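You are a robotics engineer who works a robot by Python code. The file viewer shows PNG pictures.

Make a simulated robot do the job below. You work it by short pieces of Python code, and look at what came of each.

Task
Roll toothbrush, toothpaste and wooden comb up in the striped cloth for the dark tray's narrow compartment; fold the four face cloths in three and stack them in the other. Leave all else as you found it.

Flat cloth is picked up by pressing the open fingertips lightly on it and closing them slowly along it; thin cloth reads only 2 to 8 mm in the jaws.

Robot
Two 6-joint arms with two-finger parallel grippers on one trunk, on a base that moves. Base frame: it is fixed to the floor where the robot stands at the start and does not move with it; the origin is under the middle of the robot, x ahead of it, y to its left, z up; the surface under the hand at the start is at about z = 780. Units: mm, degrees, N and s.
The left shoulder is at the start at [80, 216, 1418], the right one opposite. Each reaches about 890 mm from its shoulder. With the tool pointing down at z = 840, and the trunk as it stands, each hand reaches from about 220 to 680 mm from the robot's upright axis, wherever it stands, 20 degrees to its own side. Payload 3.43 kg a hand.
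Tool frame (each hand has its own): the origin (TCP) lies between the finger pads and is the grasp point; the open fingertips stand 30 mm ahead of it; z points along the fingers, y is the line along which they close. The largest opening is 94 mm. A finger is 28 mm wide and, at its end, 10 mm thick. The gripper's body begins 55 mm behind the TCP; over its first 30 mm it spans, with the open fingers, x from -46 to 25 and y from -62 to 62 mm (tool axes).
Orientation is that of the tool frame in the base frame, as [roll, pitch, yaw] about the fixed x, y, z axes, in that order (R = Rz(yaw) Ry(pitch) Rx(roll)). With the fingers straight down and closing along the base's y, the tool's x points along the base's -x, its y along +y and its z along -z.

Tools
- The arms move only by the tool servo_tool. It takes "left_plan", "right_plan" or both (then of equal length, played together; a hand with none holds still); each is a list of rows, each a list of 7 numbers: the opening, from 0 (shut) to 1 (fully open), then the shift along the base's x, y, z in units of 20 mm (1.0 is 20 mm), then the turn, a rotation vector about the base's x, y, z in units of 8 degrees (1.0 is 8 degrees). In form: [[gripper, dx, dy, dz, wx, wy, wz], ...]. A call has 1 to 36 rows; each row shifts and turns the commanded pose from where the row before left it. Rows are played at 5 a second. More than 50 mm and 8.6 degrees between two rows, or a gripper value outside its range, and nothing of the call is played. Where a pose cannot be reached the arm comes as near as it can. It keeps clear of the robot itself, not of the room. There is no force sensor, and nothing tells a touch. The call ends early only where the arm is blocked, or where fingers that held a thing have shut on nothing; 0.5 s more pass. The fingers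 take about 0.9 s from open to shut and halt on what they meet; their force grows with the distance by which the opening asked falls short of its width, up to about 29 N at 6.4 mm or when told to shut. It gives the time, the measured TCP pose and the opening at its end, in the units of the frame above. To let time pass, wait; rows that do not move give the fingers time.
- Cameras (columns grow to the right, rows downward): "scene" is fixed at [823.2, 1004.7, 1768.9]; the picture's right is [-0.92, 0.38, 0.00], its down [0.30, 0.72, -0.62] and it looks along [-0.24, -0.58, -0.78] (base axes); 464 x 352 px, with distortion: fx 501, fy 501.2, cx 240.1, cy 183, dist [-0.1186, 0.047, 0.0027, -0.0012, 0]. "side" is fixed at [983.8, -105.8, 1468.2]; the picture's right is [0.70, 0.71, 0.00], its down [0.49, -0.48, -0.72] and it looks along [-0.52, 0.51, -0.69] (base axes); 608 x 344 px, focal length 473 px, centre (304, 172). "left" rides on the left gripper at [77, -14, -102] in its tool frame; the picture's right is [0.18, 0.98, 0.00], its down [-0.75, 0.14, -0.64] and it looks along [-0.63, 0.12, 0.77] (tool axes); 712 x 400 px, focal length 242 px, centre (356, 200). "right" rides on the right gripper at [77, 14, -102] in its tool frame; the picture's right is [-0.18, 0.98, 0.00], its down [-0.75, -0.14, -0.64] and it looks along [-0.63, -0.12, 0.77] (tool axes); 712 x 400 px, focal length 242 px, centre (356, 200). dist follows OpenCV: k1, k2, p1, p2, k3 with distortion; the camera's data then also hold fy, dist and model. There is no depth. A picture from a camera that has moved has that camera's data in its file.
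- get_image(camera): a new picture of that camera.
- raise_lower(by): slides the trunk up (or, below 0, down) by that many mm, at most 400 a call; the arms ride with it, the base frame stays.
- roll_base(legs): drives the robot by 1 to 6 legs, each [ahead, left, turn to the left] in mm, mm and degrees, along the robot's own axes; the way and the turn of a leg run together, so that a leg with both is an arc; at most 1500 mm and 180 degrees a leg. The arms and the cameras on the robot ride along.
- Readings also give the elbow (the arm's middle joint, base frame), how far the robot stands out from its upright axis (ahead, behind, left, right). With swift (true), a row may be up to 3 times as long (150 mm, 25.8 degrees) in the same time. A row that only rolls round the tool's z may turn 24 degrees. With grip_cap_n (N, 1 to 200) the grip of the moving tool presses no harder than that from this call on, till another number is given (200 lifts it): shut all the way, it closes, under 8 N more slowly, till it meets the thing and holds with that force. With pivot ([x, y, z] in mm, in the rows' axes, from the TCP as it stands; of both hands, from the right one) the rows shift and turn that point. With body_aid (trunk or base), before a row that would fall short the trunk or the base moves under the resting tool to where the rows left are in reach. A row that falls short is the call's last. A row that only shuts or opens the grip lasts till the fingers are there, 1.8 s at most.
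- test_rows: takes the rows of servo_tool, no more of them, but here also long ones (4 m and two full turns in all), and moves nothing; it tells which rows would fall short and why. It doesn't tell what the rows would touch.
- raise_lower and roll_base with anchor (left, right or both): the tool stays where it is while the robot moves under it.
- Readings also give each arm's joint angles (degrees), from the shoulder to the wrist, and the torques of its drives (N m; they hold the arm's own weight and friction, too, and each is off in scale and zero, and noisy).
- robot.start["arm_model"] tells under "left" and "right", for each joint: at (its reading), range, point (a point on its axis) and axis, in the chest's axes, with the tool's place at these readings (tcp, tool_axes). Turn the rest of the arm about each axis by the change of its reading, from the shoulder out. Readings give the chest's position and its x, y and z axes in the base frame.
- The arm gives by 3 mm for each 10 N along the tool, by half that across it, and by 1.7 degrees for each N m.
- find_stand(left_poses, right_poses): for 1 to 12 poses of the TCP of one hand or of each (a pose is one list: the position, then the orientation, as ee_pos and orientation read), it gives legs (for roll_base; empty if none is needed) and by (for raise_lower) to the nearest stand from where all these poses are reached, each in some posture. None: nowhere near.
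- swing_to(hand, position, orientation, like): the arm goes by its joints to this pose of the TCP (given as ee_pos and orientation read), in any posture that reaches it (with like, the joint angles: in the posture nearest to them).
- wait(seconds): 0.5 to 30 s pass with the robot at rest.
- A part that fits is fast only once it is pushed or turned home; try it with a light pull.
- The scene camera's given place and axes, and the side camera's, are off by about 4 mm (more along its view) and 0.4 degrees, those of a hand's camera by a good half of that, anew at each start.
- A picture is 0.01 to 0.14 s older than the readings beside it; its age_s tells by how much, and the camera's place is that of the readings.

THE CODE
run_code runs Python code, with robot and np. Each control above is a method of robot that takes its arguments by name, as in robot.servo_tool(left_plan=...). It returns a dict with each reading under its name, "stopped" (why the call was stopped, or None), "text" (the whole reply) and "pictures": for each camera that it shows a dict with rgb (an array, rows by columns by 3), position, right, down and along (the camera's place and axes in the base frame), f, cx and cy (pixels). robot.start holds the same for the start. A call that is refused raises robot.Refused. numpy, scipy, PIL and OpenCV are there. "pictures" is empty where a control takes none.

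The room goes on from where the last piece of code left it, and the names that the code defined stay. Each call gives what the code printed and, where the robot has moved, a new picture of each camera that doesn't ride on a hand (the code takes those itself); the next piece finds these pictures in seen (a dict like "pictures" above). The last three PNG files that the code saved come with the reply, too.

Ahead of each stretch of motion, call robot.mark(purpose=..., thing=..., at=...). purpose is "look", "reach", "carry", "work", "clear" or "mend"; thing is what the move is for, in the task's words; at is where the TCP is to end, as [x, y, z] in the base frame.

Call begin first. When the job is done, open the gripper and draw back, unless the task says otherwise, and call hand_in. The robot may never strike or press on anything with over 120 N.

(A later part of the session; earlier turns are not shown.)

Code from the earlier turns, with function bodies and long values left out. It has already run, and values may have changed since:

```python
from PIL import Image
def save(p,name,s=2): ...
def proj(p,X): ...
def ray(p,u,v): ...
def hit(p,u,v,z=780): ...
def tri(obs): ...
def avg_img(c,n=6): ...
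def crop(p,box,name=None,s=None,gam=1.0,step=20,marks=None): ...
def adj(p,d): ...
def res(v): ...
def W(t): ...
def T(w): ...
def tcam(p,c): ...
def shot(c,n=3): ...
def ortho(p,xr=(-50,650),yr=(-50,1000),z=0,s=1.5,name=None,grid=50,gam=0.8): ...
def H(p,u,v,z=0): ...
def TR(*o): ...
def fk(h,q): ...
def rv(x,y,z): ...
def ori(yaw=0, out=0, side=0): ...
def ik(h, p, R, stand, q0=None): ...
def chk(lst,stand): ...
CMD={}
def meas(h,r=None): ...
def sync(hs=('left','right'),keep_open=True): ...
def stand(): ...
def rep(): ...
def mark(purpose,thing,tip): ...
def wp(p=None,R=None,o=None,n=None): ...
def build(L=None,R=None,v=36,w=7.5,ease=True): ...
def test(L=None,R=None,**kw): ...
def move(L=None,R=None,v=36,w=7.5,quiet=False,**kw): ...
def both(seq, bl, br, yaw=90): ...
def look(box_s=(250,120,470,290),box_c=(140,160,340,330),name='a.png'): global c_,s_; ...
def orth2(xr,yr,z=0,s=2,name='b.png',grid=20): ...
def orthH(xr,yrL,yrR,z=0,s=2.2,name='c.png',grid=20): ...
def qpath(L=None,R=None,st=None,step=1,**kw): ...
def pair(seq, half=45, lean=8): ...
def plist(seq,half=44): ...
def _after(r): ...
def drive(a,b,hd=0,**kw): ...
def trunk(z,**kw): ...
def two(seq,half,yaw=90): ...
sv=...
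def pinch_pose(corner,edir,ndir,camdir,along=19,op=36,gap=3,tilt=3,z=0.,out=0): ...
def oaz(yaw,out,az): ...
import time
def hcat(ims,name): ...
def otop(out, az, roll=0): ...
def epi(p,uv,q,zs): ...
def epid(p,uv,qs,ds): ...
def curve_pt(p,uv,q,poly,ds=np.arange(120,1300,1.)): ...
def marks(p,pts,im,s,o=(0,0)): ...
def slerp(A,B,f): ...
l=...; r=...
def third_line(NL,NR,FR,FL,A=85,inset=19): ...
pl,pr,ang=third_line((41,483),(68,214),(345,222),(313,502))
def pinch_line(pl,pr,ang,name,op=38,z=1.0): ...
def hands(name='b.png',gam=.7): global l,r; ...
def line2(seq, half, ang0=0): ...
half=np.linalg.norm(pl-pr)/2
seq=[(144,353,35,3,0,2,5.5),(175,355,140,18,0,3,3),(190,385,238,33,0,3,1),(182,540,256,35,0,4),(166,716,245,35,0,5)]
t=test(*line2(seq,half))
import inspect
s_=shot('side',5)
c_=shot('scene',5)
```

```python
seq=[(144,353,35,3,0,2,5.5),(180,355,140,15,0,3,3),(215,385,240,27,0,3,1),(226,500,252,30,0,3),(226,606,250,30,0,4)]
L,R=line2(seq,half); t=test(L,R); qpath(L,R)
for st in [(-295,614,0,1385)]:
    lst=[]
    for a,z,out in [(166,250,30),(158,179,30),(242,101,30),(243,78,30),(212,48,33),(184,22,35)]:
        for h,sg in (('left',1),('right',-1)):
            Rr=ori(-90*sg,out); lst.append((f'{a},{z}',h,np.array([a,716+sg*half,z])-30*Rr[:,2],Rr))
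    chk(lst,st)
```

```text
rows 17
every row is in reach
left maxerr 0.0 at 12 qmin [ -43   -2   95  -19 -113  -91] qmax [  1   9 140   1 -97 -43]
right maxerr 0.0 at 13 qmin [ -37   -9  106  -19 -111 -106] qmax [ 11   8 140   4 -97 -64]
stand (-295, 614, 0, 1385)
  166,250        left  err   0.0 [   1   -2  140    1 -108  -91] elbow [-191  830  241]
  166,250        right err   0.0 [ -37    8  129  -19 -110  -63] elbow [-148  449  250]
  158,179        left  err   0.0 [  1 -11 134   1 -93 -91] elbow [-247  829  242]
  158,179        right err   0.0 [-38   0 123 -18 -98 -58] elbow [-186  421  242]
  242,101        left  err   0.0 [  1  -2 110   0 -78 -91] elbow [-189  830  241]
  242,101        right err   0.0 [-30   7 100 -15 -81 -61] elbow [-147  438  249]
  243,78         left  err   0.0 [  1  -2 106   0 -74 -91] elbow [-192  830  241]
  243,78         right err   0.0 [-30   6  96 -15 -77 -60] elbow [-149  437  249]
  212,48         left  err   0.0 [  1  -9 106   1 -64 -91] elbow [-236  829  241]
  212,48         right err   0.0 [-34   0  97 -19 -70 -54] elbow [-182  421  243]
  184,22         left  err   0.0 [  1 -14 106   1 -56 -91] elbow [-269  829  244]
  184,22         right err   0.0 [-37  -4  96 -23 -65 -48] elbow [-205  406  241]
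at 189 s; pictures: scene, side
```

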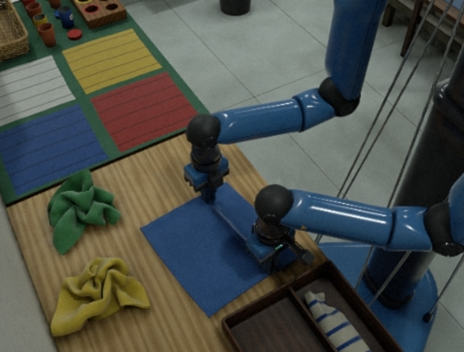

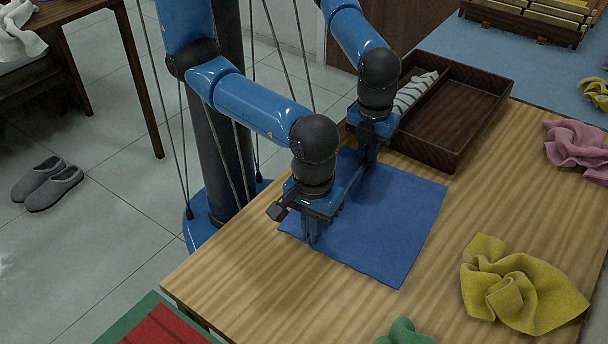

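```python
mark('carry','blue face cloth',(166,716,250))
move(L,R)
import time; time.sleep(2)
look((200,20,520,280),(120,130,400,352)); hands()
```

```text
left tip [226.2 725.3 249. ] d [ 0.2  1.3 -1. ] drot [ 0.1 -0.1 -0. ] open 6.2 q [   1   -2  140    0 -108  -91]
right tip [226.3 488.3 248.4] d [ 0.3  0.2 -1.6] drot [-0.1  0.2  0.1] open 3.9 q [ -37    7  128  -19 -110  -64]
t 193.8 stopped None stand [-2.346e+02  5.039e+02 -1.000e-01  1.385e+03]
at 195 s; pictures: scene, side, b.png
```

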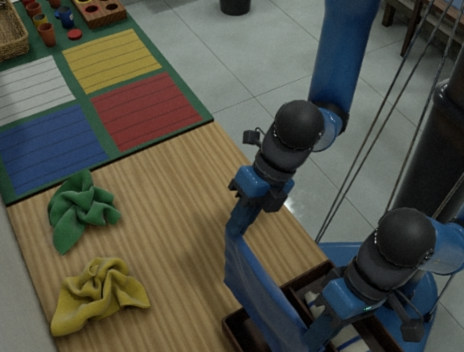

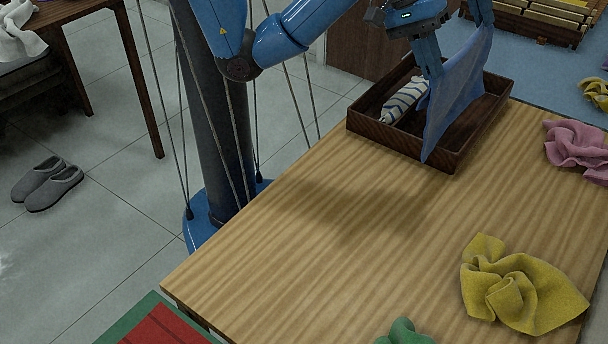

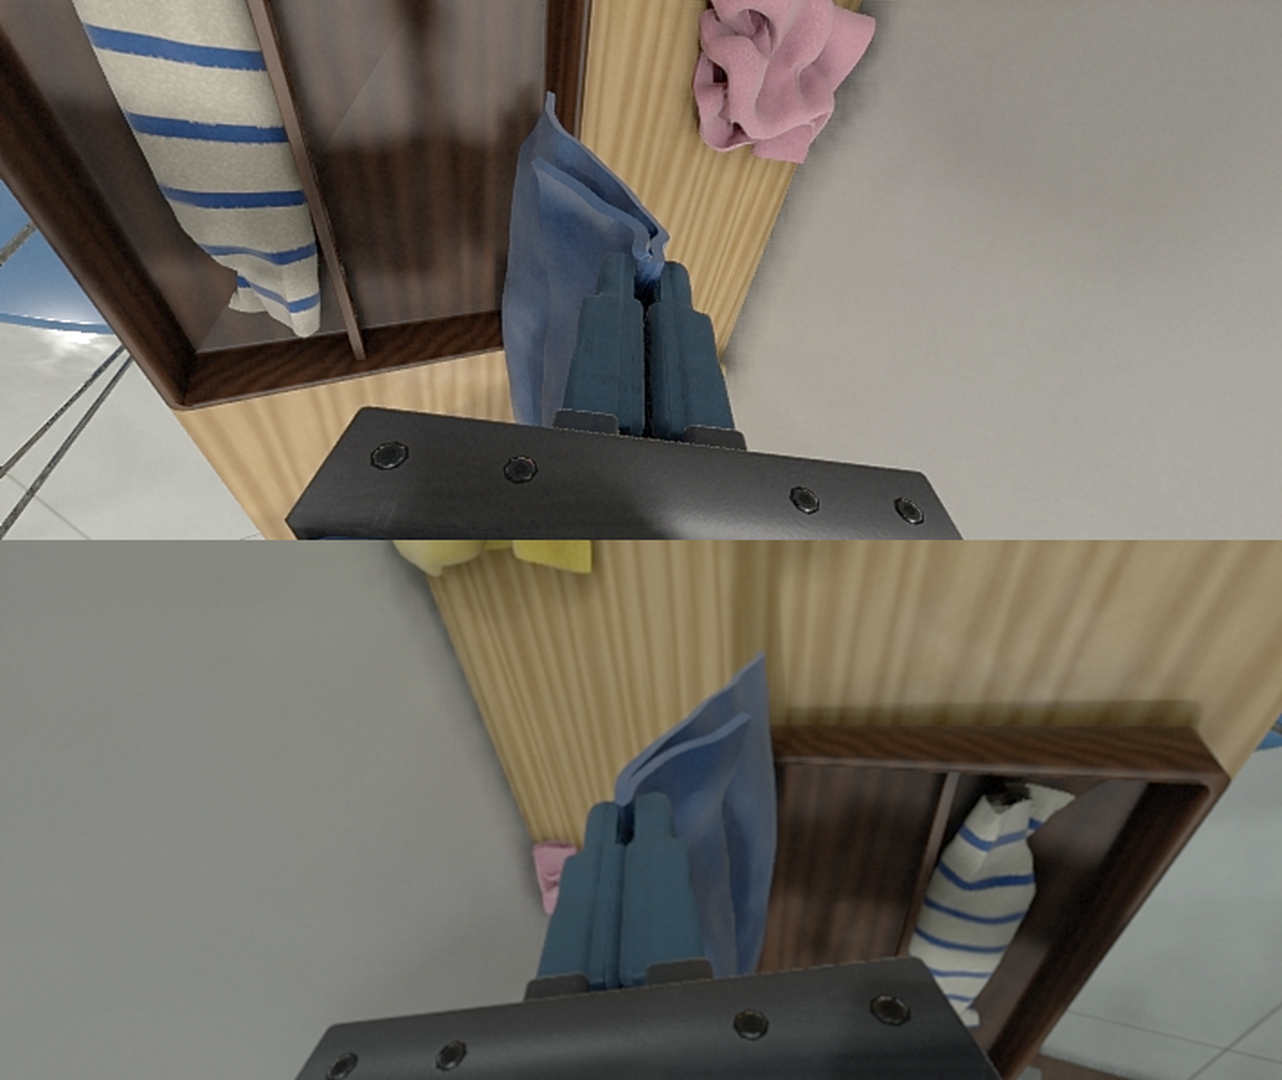

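```python
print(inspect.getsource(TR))
i1=crop(s_,(400,10,510,180),s=6,gam=.7); i2=crop(c_,(205,215,335,352),s=6,gam=.6)
sv(hcat([i1,i2]),'a.png') if False else None
h=max(i1.shape[0],i2.shape[0]); pad=lambda i:np.pad(i,((0,h-i.shape[0]),(0,0),(0,0)))
Image.fromarray(np.hstack([pad(i1),pad(i2)])).save('a.png')
print(TR((r,425,62.8),(s_,423,163)))
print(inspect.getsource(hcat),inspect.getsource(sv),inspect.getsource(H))
```

```text
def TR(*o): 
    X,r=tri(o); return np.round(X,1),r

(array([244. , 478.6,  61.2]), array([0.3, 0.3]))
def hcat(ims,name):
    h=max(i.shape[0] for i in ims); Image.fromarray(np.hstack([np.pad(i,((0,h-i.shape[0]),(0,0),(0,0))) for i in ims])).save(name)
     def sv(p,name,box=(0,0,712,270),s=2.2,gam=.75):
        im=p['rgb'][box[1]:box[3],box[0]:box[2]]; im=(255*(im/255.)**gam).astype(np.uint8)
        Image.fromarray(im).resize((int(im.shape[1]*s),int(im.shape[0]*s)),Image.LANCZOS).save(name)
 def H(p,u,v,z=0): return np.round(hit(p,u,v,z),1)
at 195 s; pictures: a.png
```

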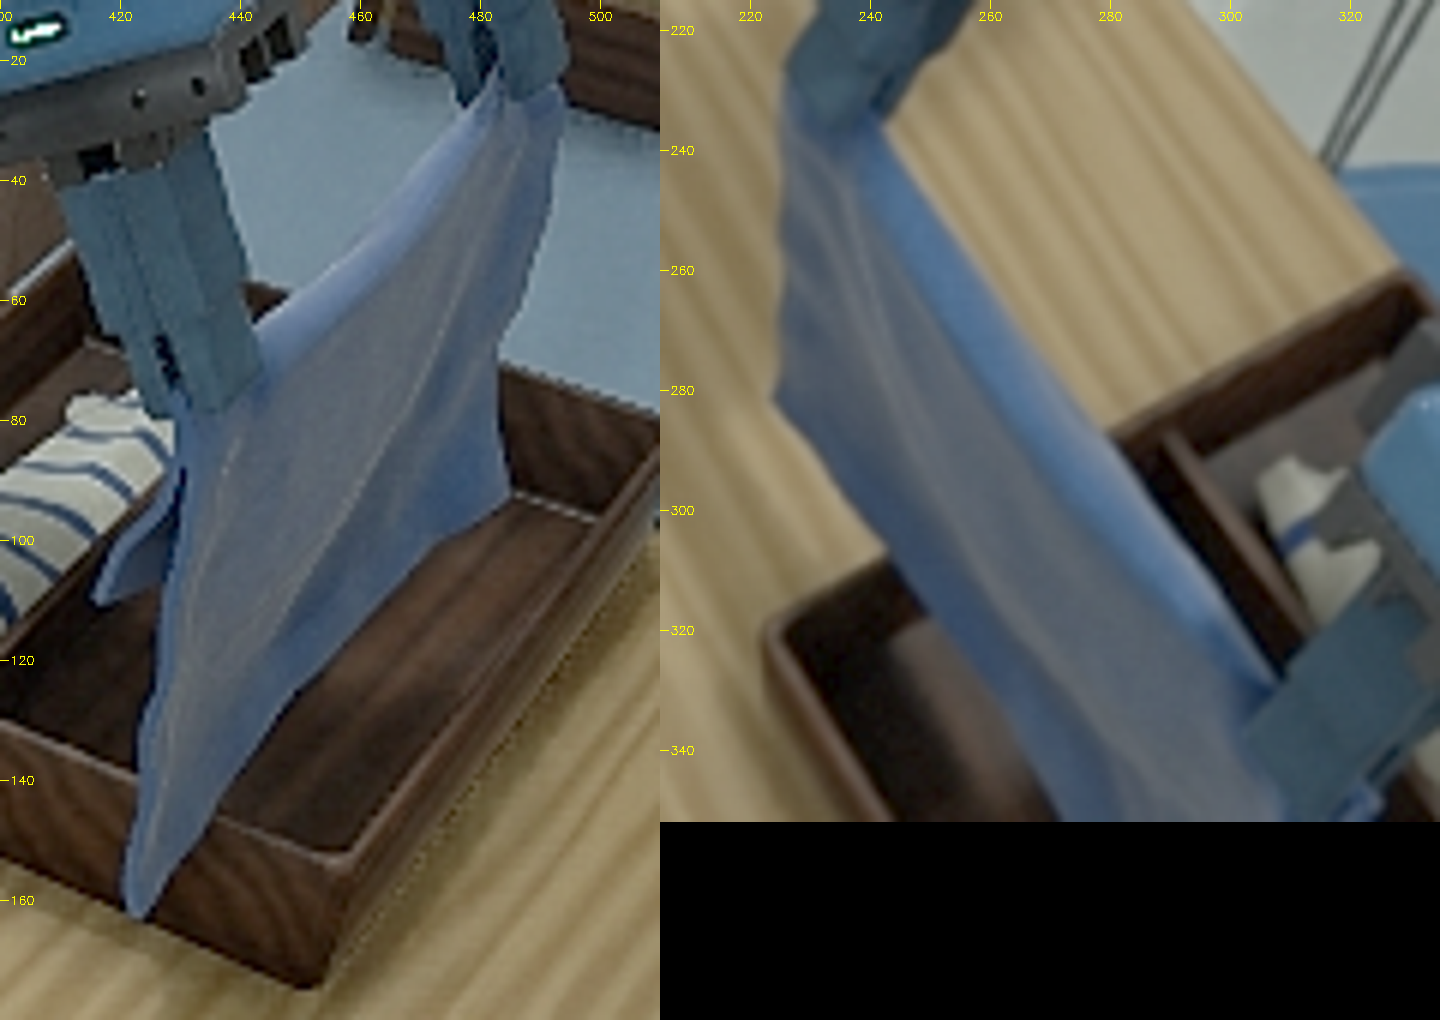

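```python
print('RB',TR((r,425,62.8),(s_,423,163),(c_,224,282)))
print('LB',TR((l,306,51),(s_,485,93)))
print('RA',TR((r,416,97),(s_,416,110.5)))
print(meas('left')[0],meas('right')[0])
```

```text
RB (array([244.5, 477.4,  62.6]), array([1.3, 0.4, 1.3]))
LB (array([257.4, 750.6,  83.3]), array([2., 2.]))
RA (array([211.6, 472.5, 178.9]), array([1.7, 1.7]))
[226.18162636 725.2816407  249.04549691] [226.30193132 488.28867986 248.36707605]
at 195 s; pictures: none, as the robot has not moved
```

```python
mark('carry','blue face cloth',(166,716,250))
drive(-295,612)
time.sleep(3)
look((380,0,540,180),(200,200,400,352)); hands()
```

```text
left tip [163.  836.8 248.7] d [0. 0. 0.] drot [0. 0. 0.] open 6.2 q [   1   -2  140    1 -108  -91]
right tip [163.6 600.2 249.3] d [0. 0. 0.] drot [0. 0. 0.] open 3.9 q [ -37    7  128  -19 -110  -64]
t 196.6 stopped None stand [-2.980e+02  6.158e+02  2.000e-01  1.385e+03]
at 200 s; pictures: scene, side, a.png, b.png
```

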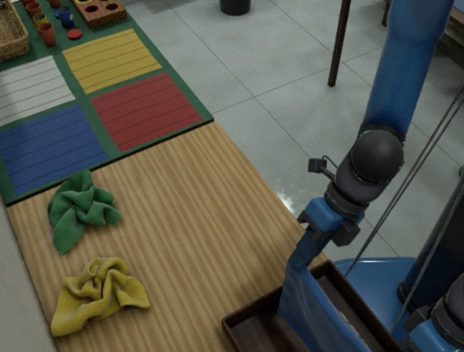

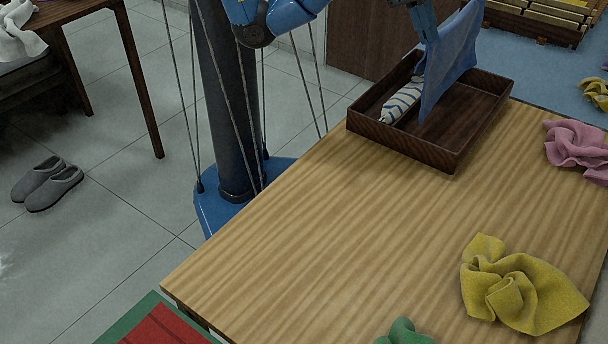

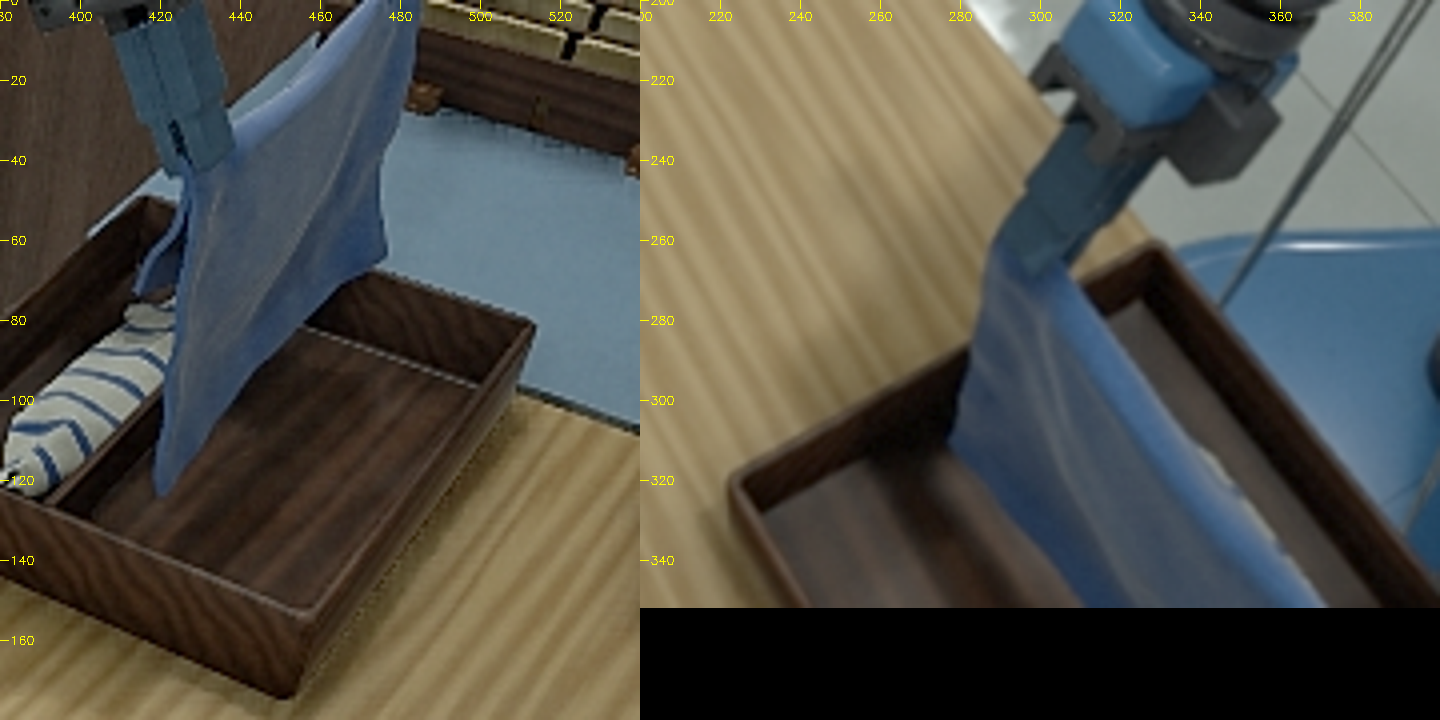

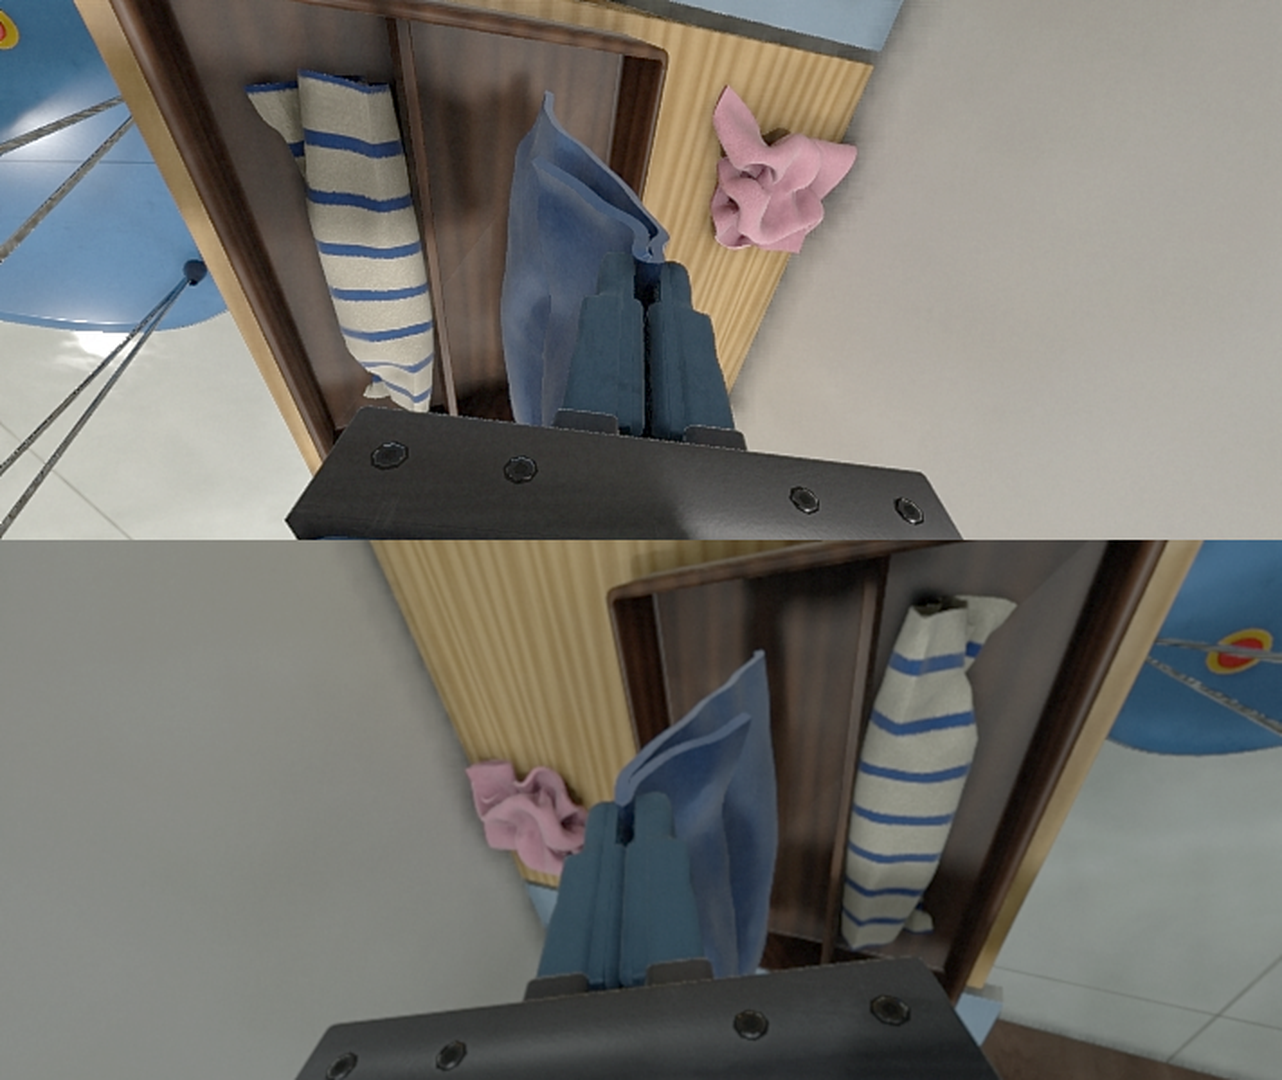

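```python
def drape_pts(seq,bc,half):
    # (a,z,out,open,n,dz,da): left gets +dz,+da ; right gets -dz,-da
    L=[];R=[]
    for a,z,out,o,n,dz,da in seq:
        L.append(wp((a+da,bc+half,z+dz),ori(-90,out),o,n)); R.append(wp((a-da,bc-half,z-dz),ori(90,out),o,n))
    return L,R
L,R=drape_pts([(138,203,24,0,4,-8,-2),(150,177,24,0,3,-8,-2),(187,140,25,0,4,-8,0),(228,103,27,0,4,-6,0),(243,88,28,0,2,-3,0)],718,half)
t=test(L,R); qpath(L,R)
assert 'every row' in t
mark('work','blue face cloth',(243,718,88))
move(L,R); time.sleep(2)
look((380,0,540,180),(200,200,400,352)); hands()
```

```text
rows 17
every row is in reach
left maxerr 0.0 at 0 qmin [   0   -8  106    0 -106  -91] qmax [  1   0 140   1 -78 -91]
right maxerr 0.0 at 0 qmin [ -38    3   97  -18 -111  -63] qmax [-29   8 129 -13 -81 -60]
left tip [244.9 833.8  84.8] d [ 1.9 -2.2 -0.2] drot [0.1 0.2 0.1] open 6.2 q [  0   0 106   0 -78 -91]
right tip [244.7 597.9  89.8] d [ 1.7 -2.1 -1.2] drot [0.2 0.2 0. ] open 3.9 q [-29   8  97 -13 -81 -61]
t 204.1 stopped None stand [-2.954e+02  6.127e+02  2.000e-01  1.385e+03]
at 204 s; pictures: scene, side, a.png, b.png
```

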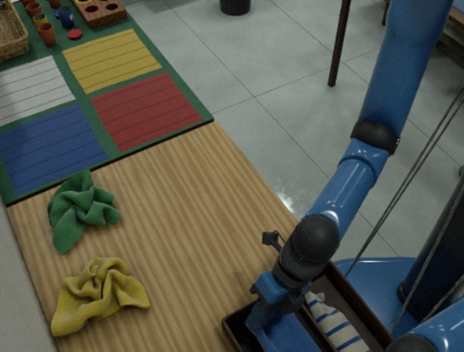

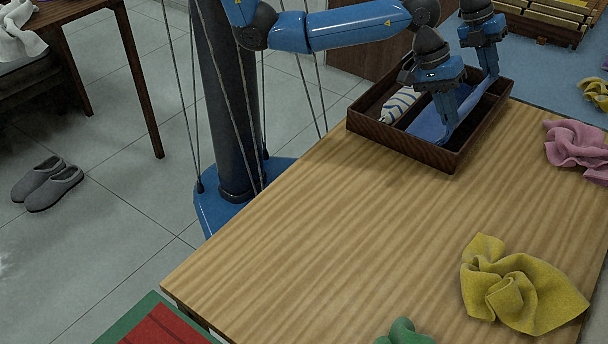

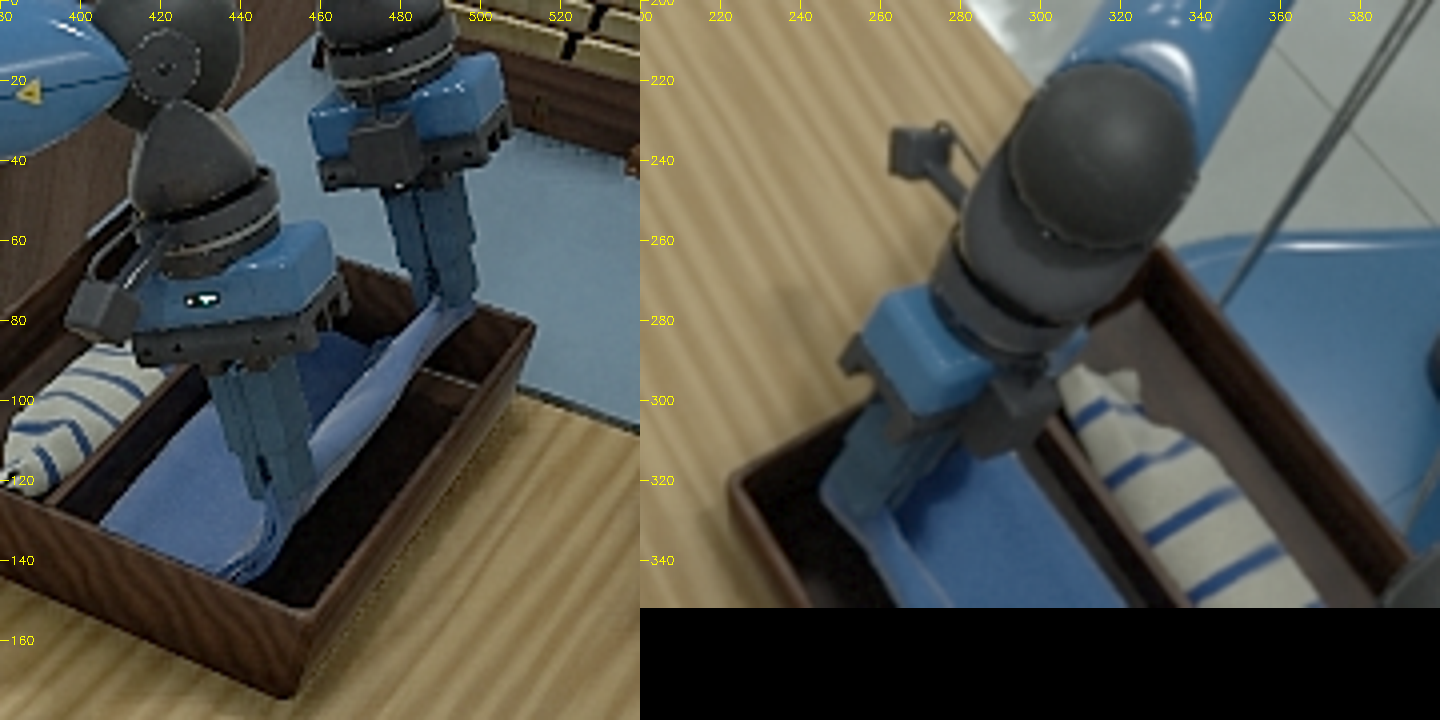

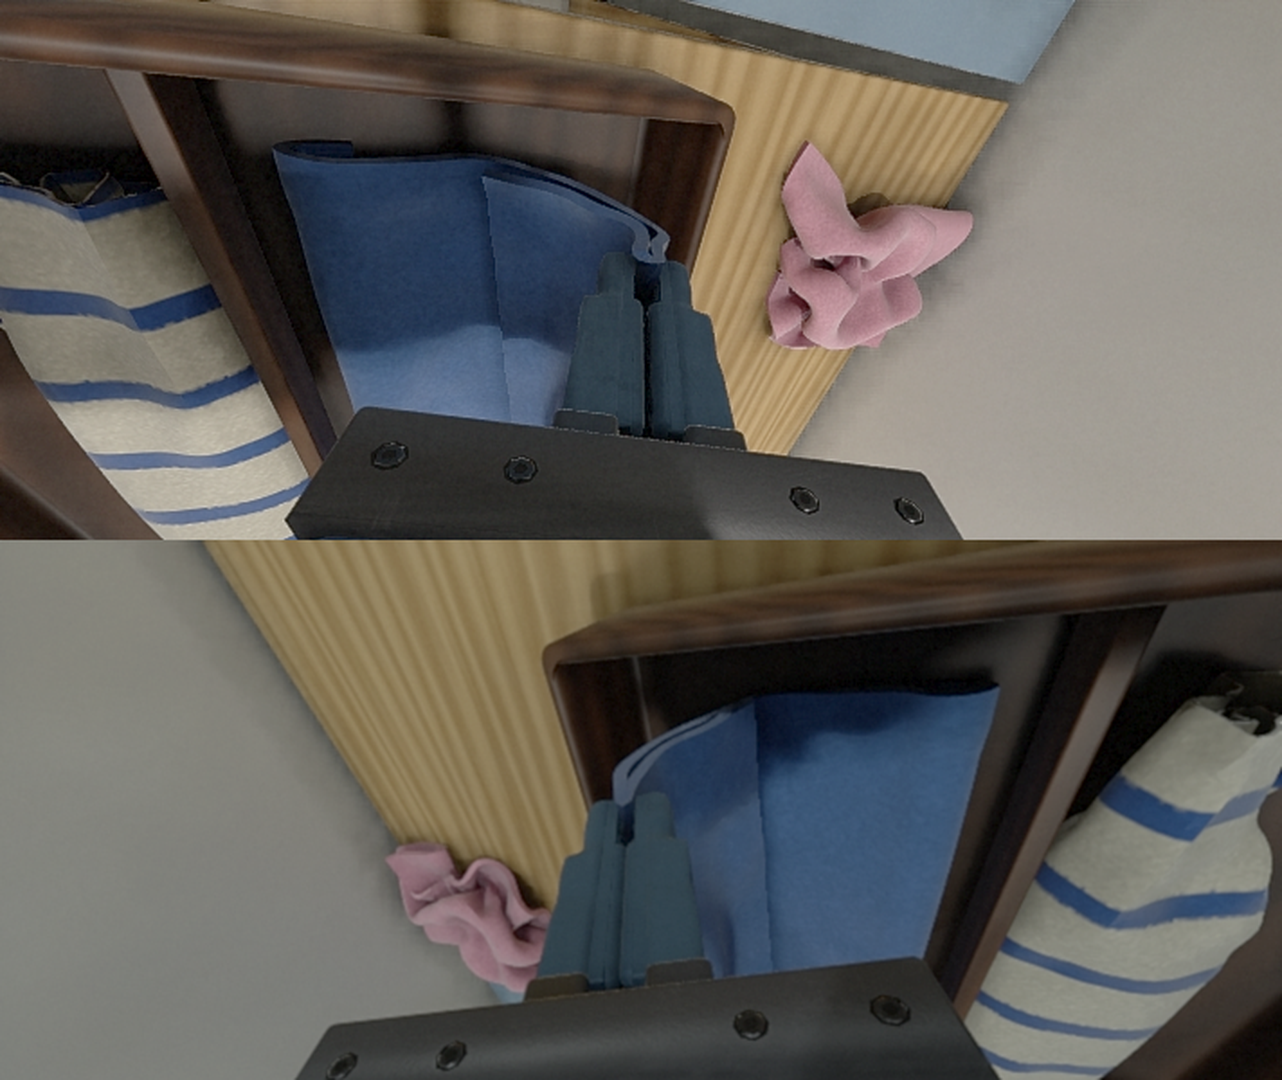

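```python
l=shot('left',3);r=shot('right',3)
hcat([crop(l,(130,50,400,200),s=5,gam=.55)],'a.png'); hcat([crop(r,(320,50,590,200),s=5,gam=.45)],'b.png')
print('L fold',H(l,152,83,12),'L under edge',H(l,196,80,8),'L A edge',H(l,269,98,25))
print('R fold',H(r,555,82,12),'R under',H(r,508,84,8), 'R A',H(r,420,88,22))
```

```text
L fold [143.4 851.2  12. ] L under edge [165.6 852.7   8. ] L A edge [205.7 848.6  25. ]
R fold [148.4 580.4  12. ] R under [172.2 581.8   8. ] R A [225.4 577.7  22. ]
at 204 s; pictures: a.png, b.png
```

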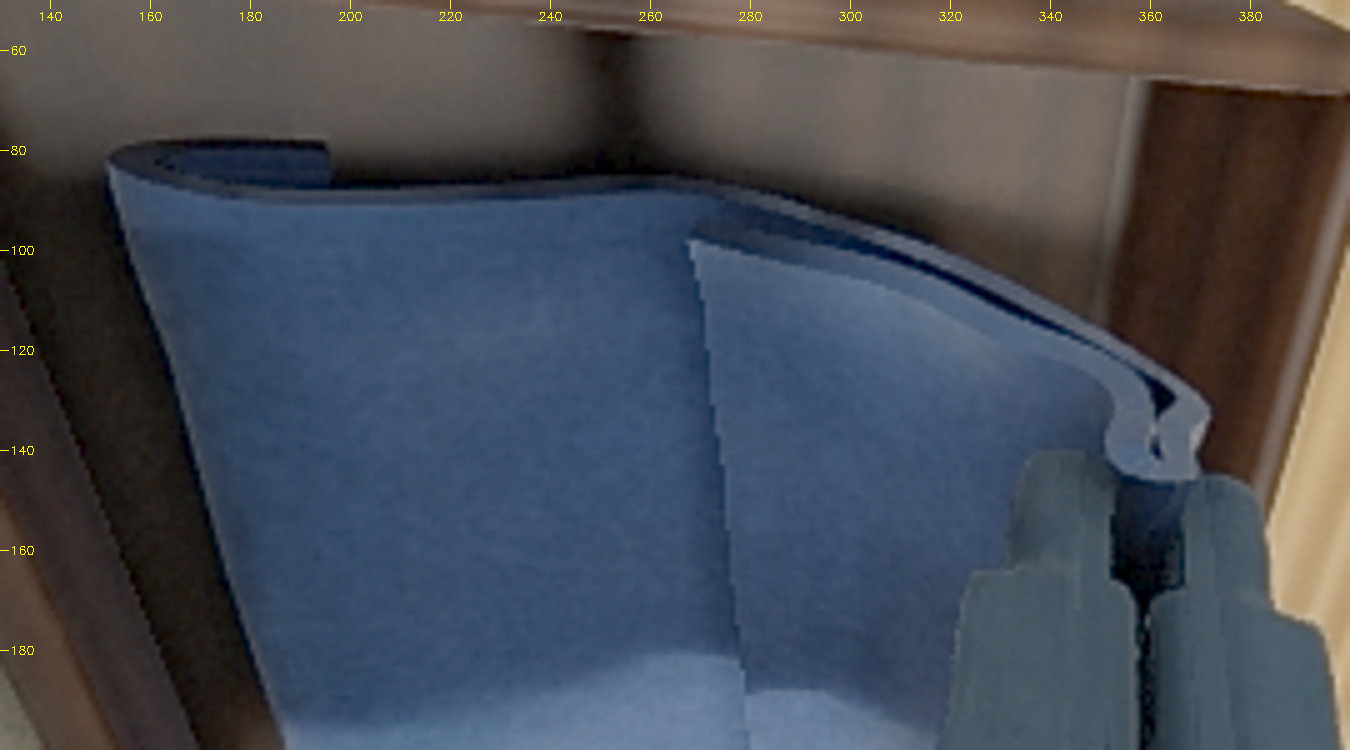

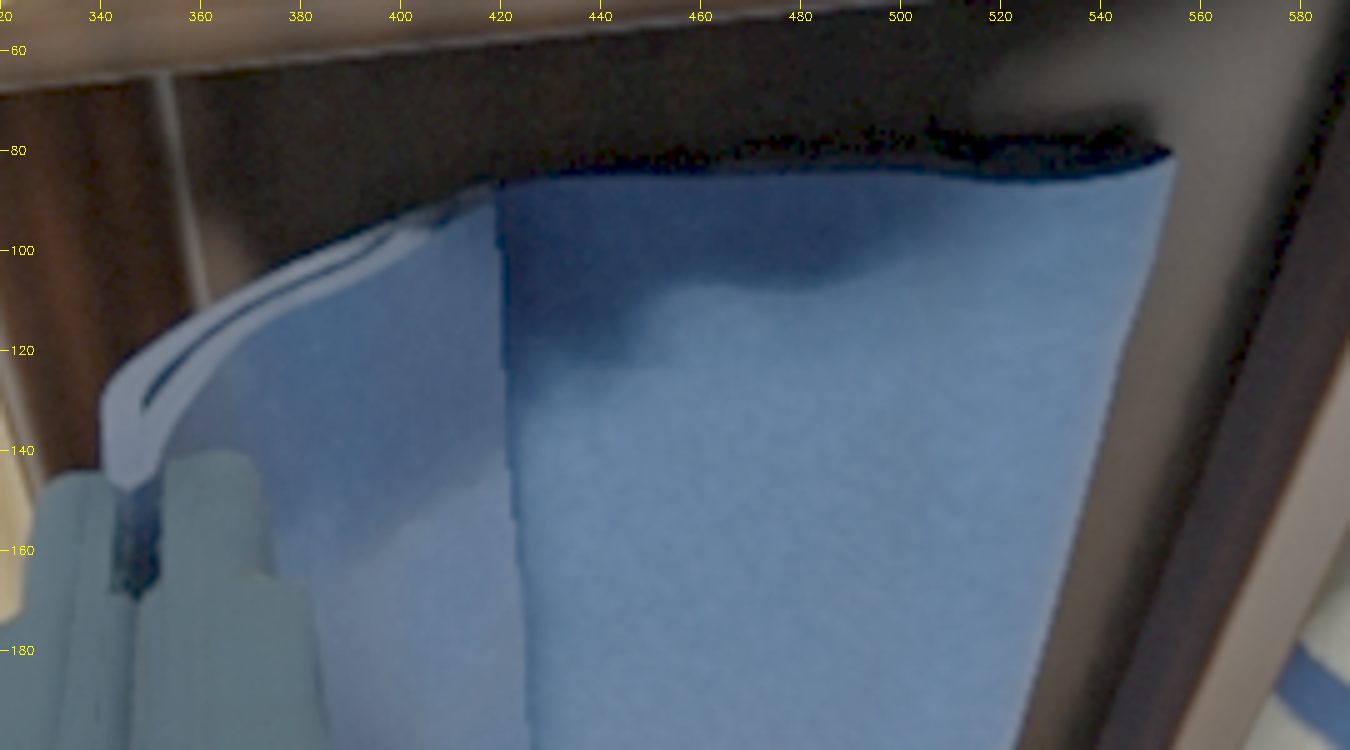

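```python
L,R=drape_pts([(244,125,27,0,3,-8,0),(238,150,26,0,3,-8,0)],717,half)
mark('mend','blue face cloth',(238,717,150))
move(L,R); time.sleep(2)
look((380,0,540,180),(200,200,400,352)); hands(gam=.55)
```

```text
left tip [239.2 832.8 142.1] d [ 1.2 -2.1  0.1] drot [0.  0.  0.1] open 6.2 q [  0   2 114   0 -91 -90]
right tip [239.5 597.2 157. ] d [ 1.5 -1.9 -1. ] drot [ 0.1  0.2 -0.2] open 3.9 q [-29  11 106 -12 -94 -64]
t 205.7 stopped None stand [-2.956e+02  6.128e+02  2.000e-01  1.385e+03]
at 206 s; pictures: scene, side, a.png, b.png
```

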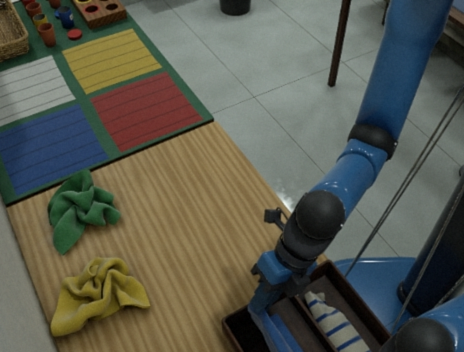

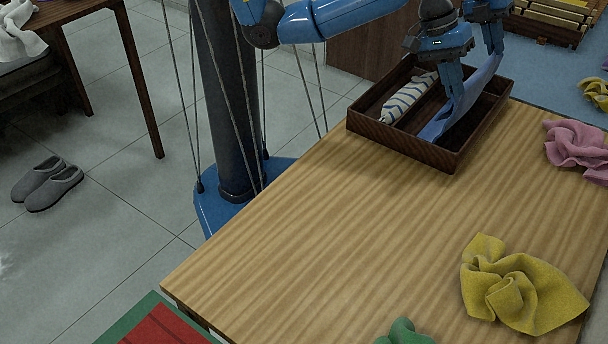

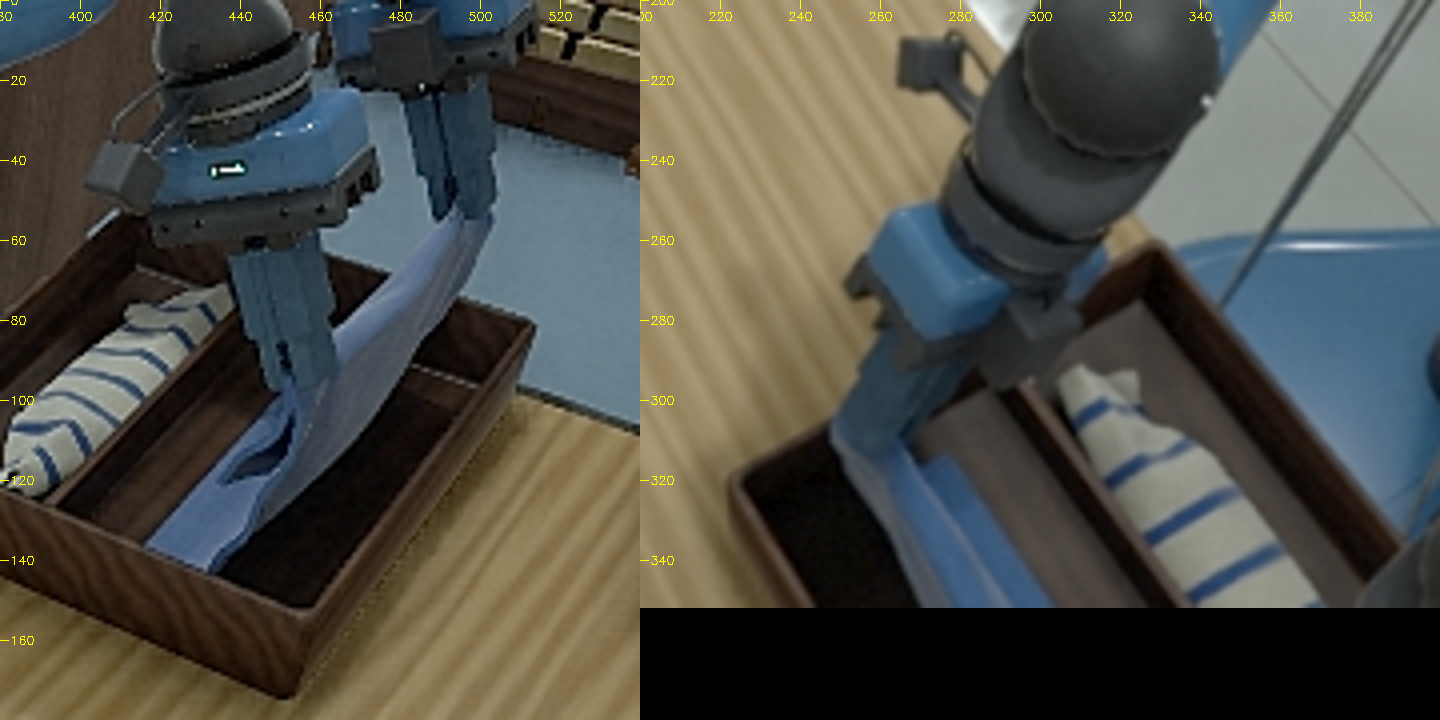

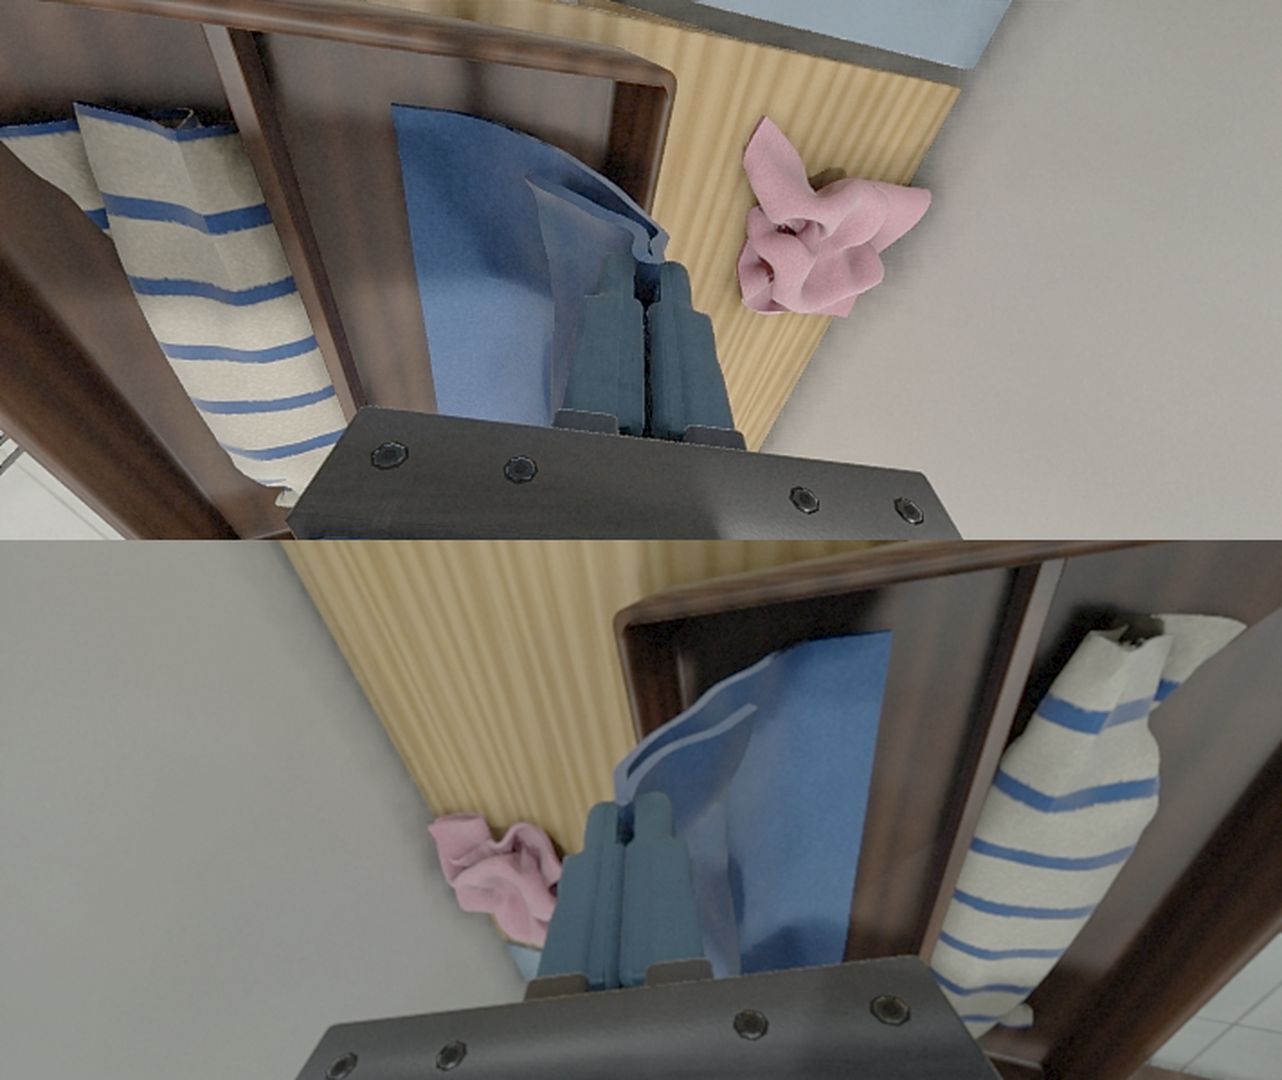

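```python
print('L corner',H(l,392/1.8,105/1.8,9),'R corner',H(r,891/1.8,(632-540)/1.8,9), H(c_,277,314,9))
print('mid',H(l,436/1.8,415/1.8,9),H(r,846/1.8,(955-540)/1.8,9))
print('RA',TR((r,756/1.8,(708-540)/1.8),(s_,436,120)))
orthH((100,320),(700,900),(530,730),z=9,s=4,name='c.png')
```

```text
L corner [173.  851.3   9. ] R corner [176.7 576.1   9. ] [174.5 572.9   9. ]
mid [169.9 645.3   9. ] [174.  797.8   9. ]
RA (array([217.4, 579.2,  93.7]), array([0.1, 0.1]))
at 206 s; pictures: c.png
```

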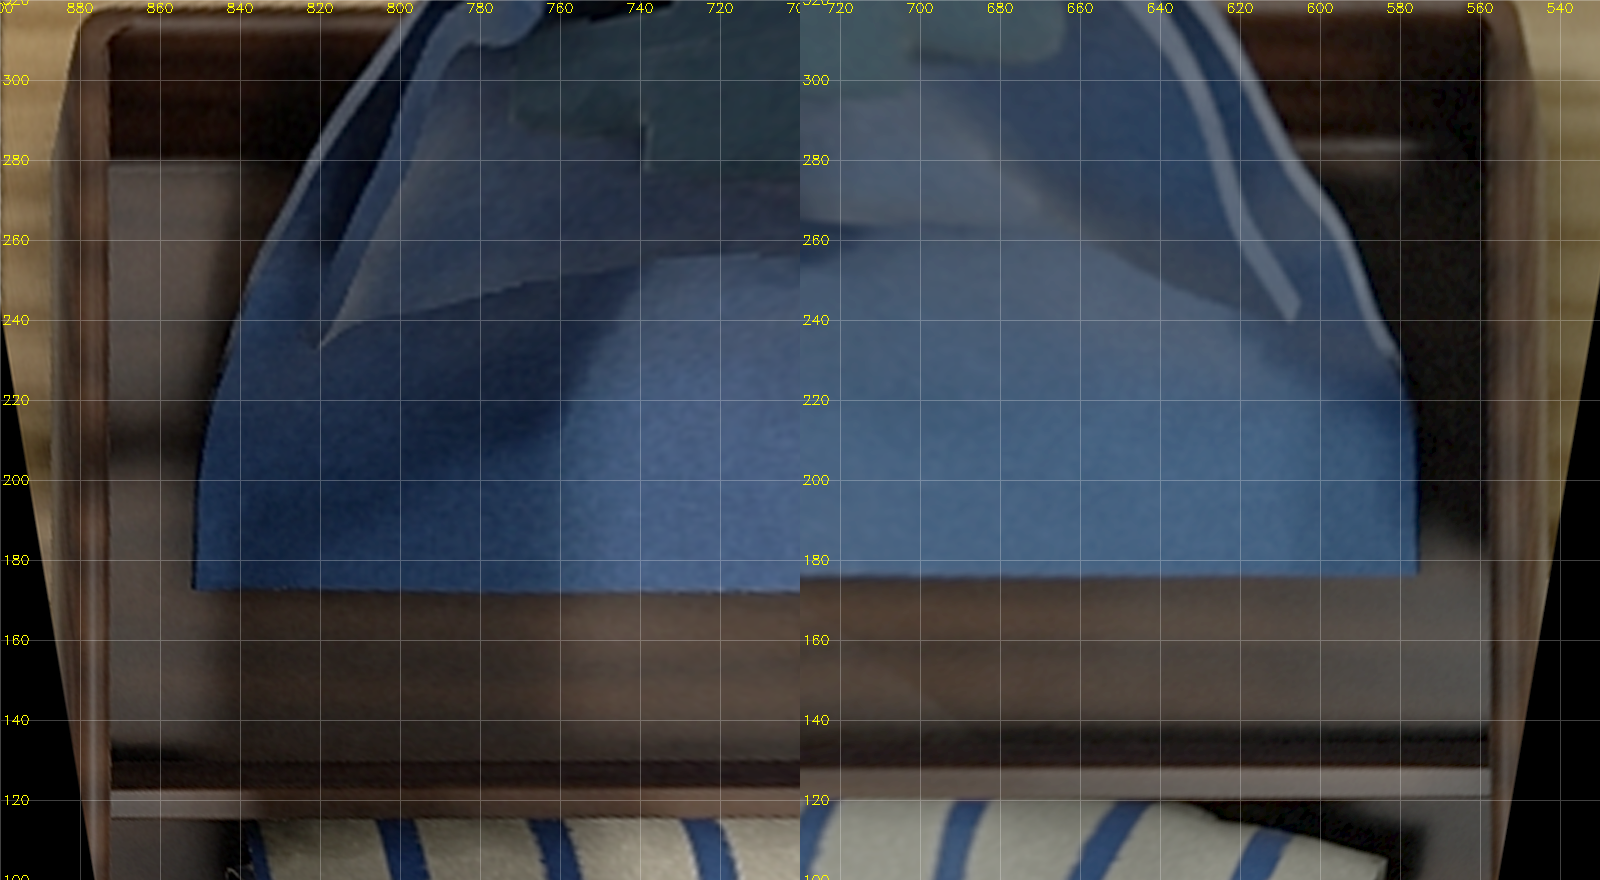

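```python
L,R=drape_pts([(254,112,28,0,3,-6,0),(266,84,31,0,2,-2,0),(266,76,32,0,1,0,0)],716,half)
mark('work','blue face cloth',(266,716,76))
move(L,R); time.sleep(2)
look((380,0,540,180),(200,200,400,352)); l=shot('left',3);r=shot('right',3)
hcat([crop(l,(150,40,420,220),s=3,gam=.55),crop(r,(300,40,570,220),s=3,gam=.45)],'b.png')
```

```text
left tip [267.3 831.3  76.3] d [ 1.3 -2.7  0.3] drot [0.2 0.2 0. ] open 6.2 q [  0   1 102   0 -71 -90]
right tip [267.4 595.6  74.7] d [ 1.4 -2.4 -1.3] drot [ 0.4  0.2 -0.2] open 3.9 q [-28   8  92 -15 -73 -60]
t 207.9 stopped None stand [-2.9580e+02  6.1270e+02  2.0000e-01  1.3851e+03]
at 208 s; pictures: scene, side, a.png, b.png
```

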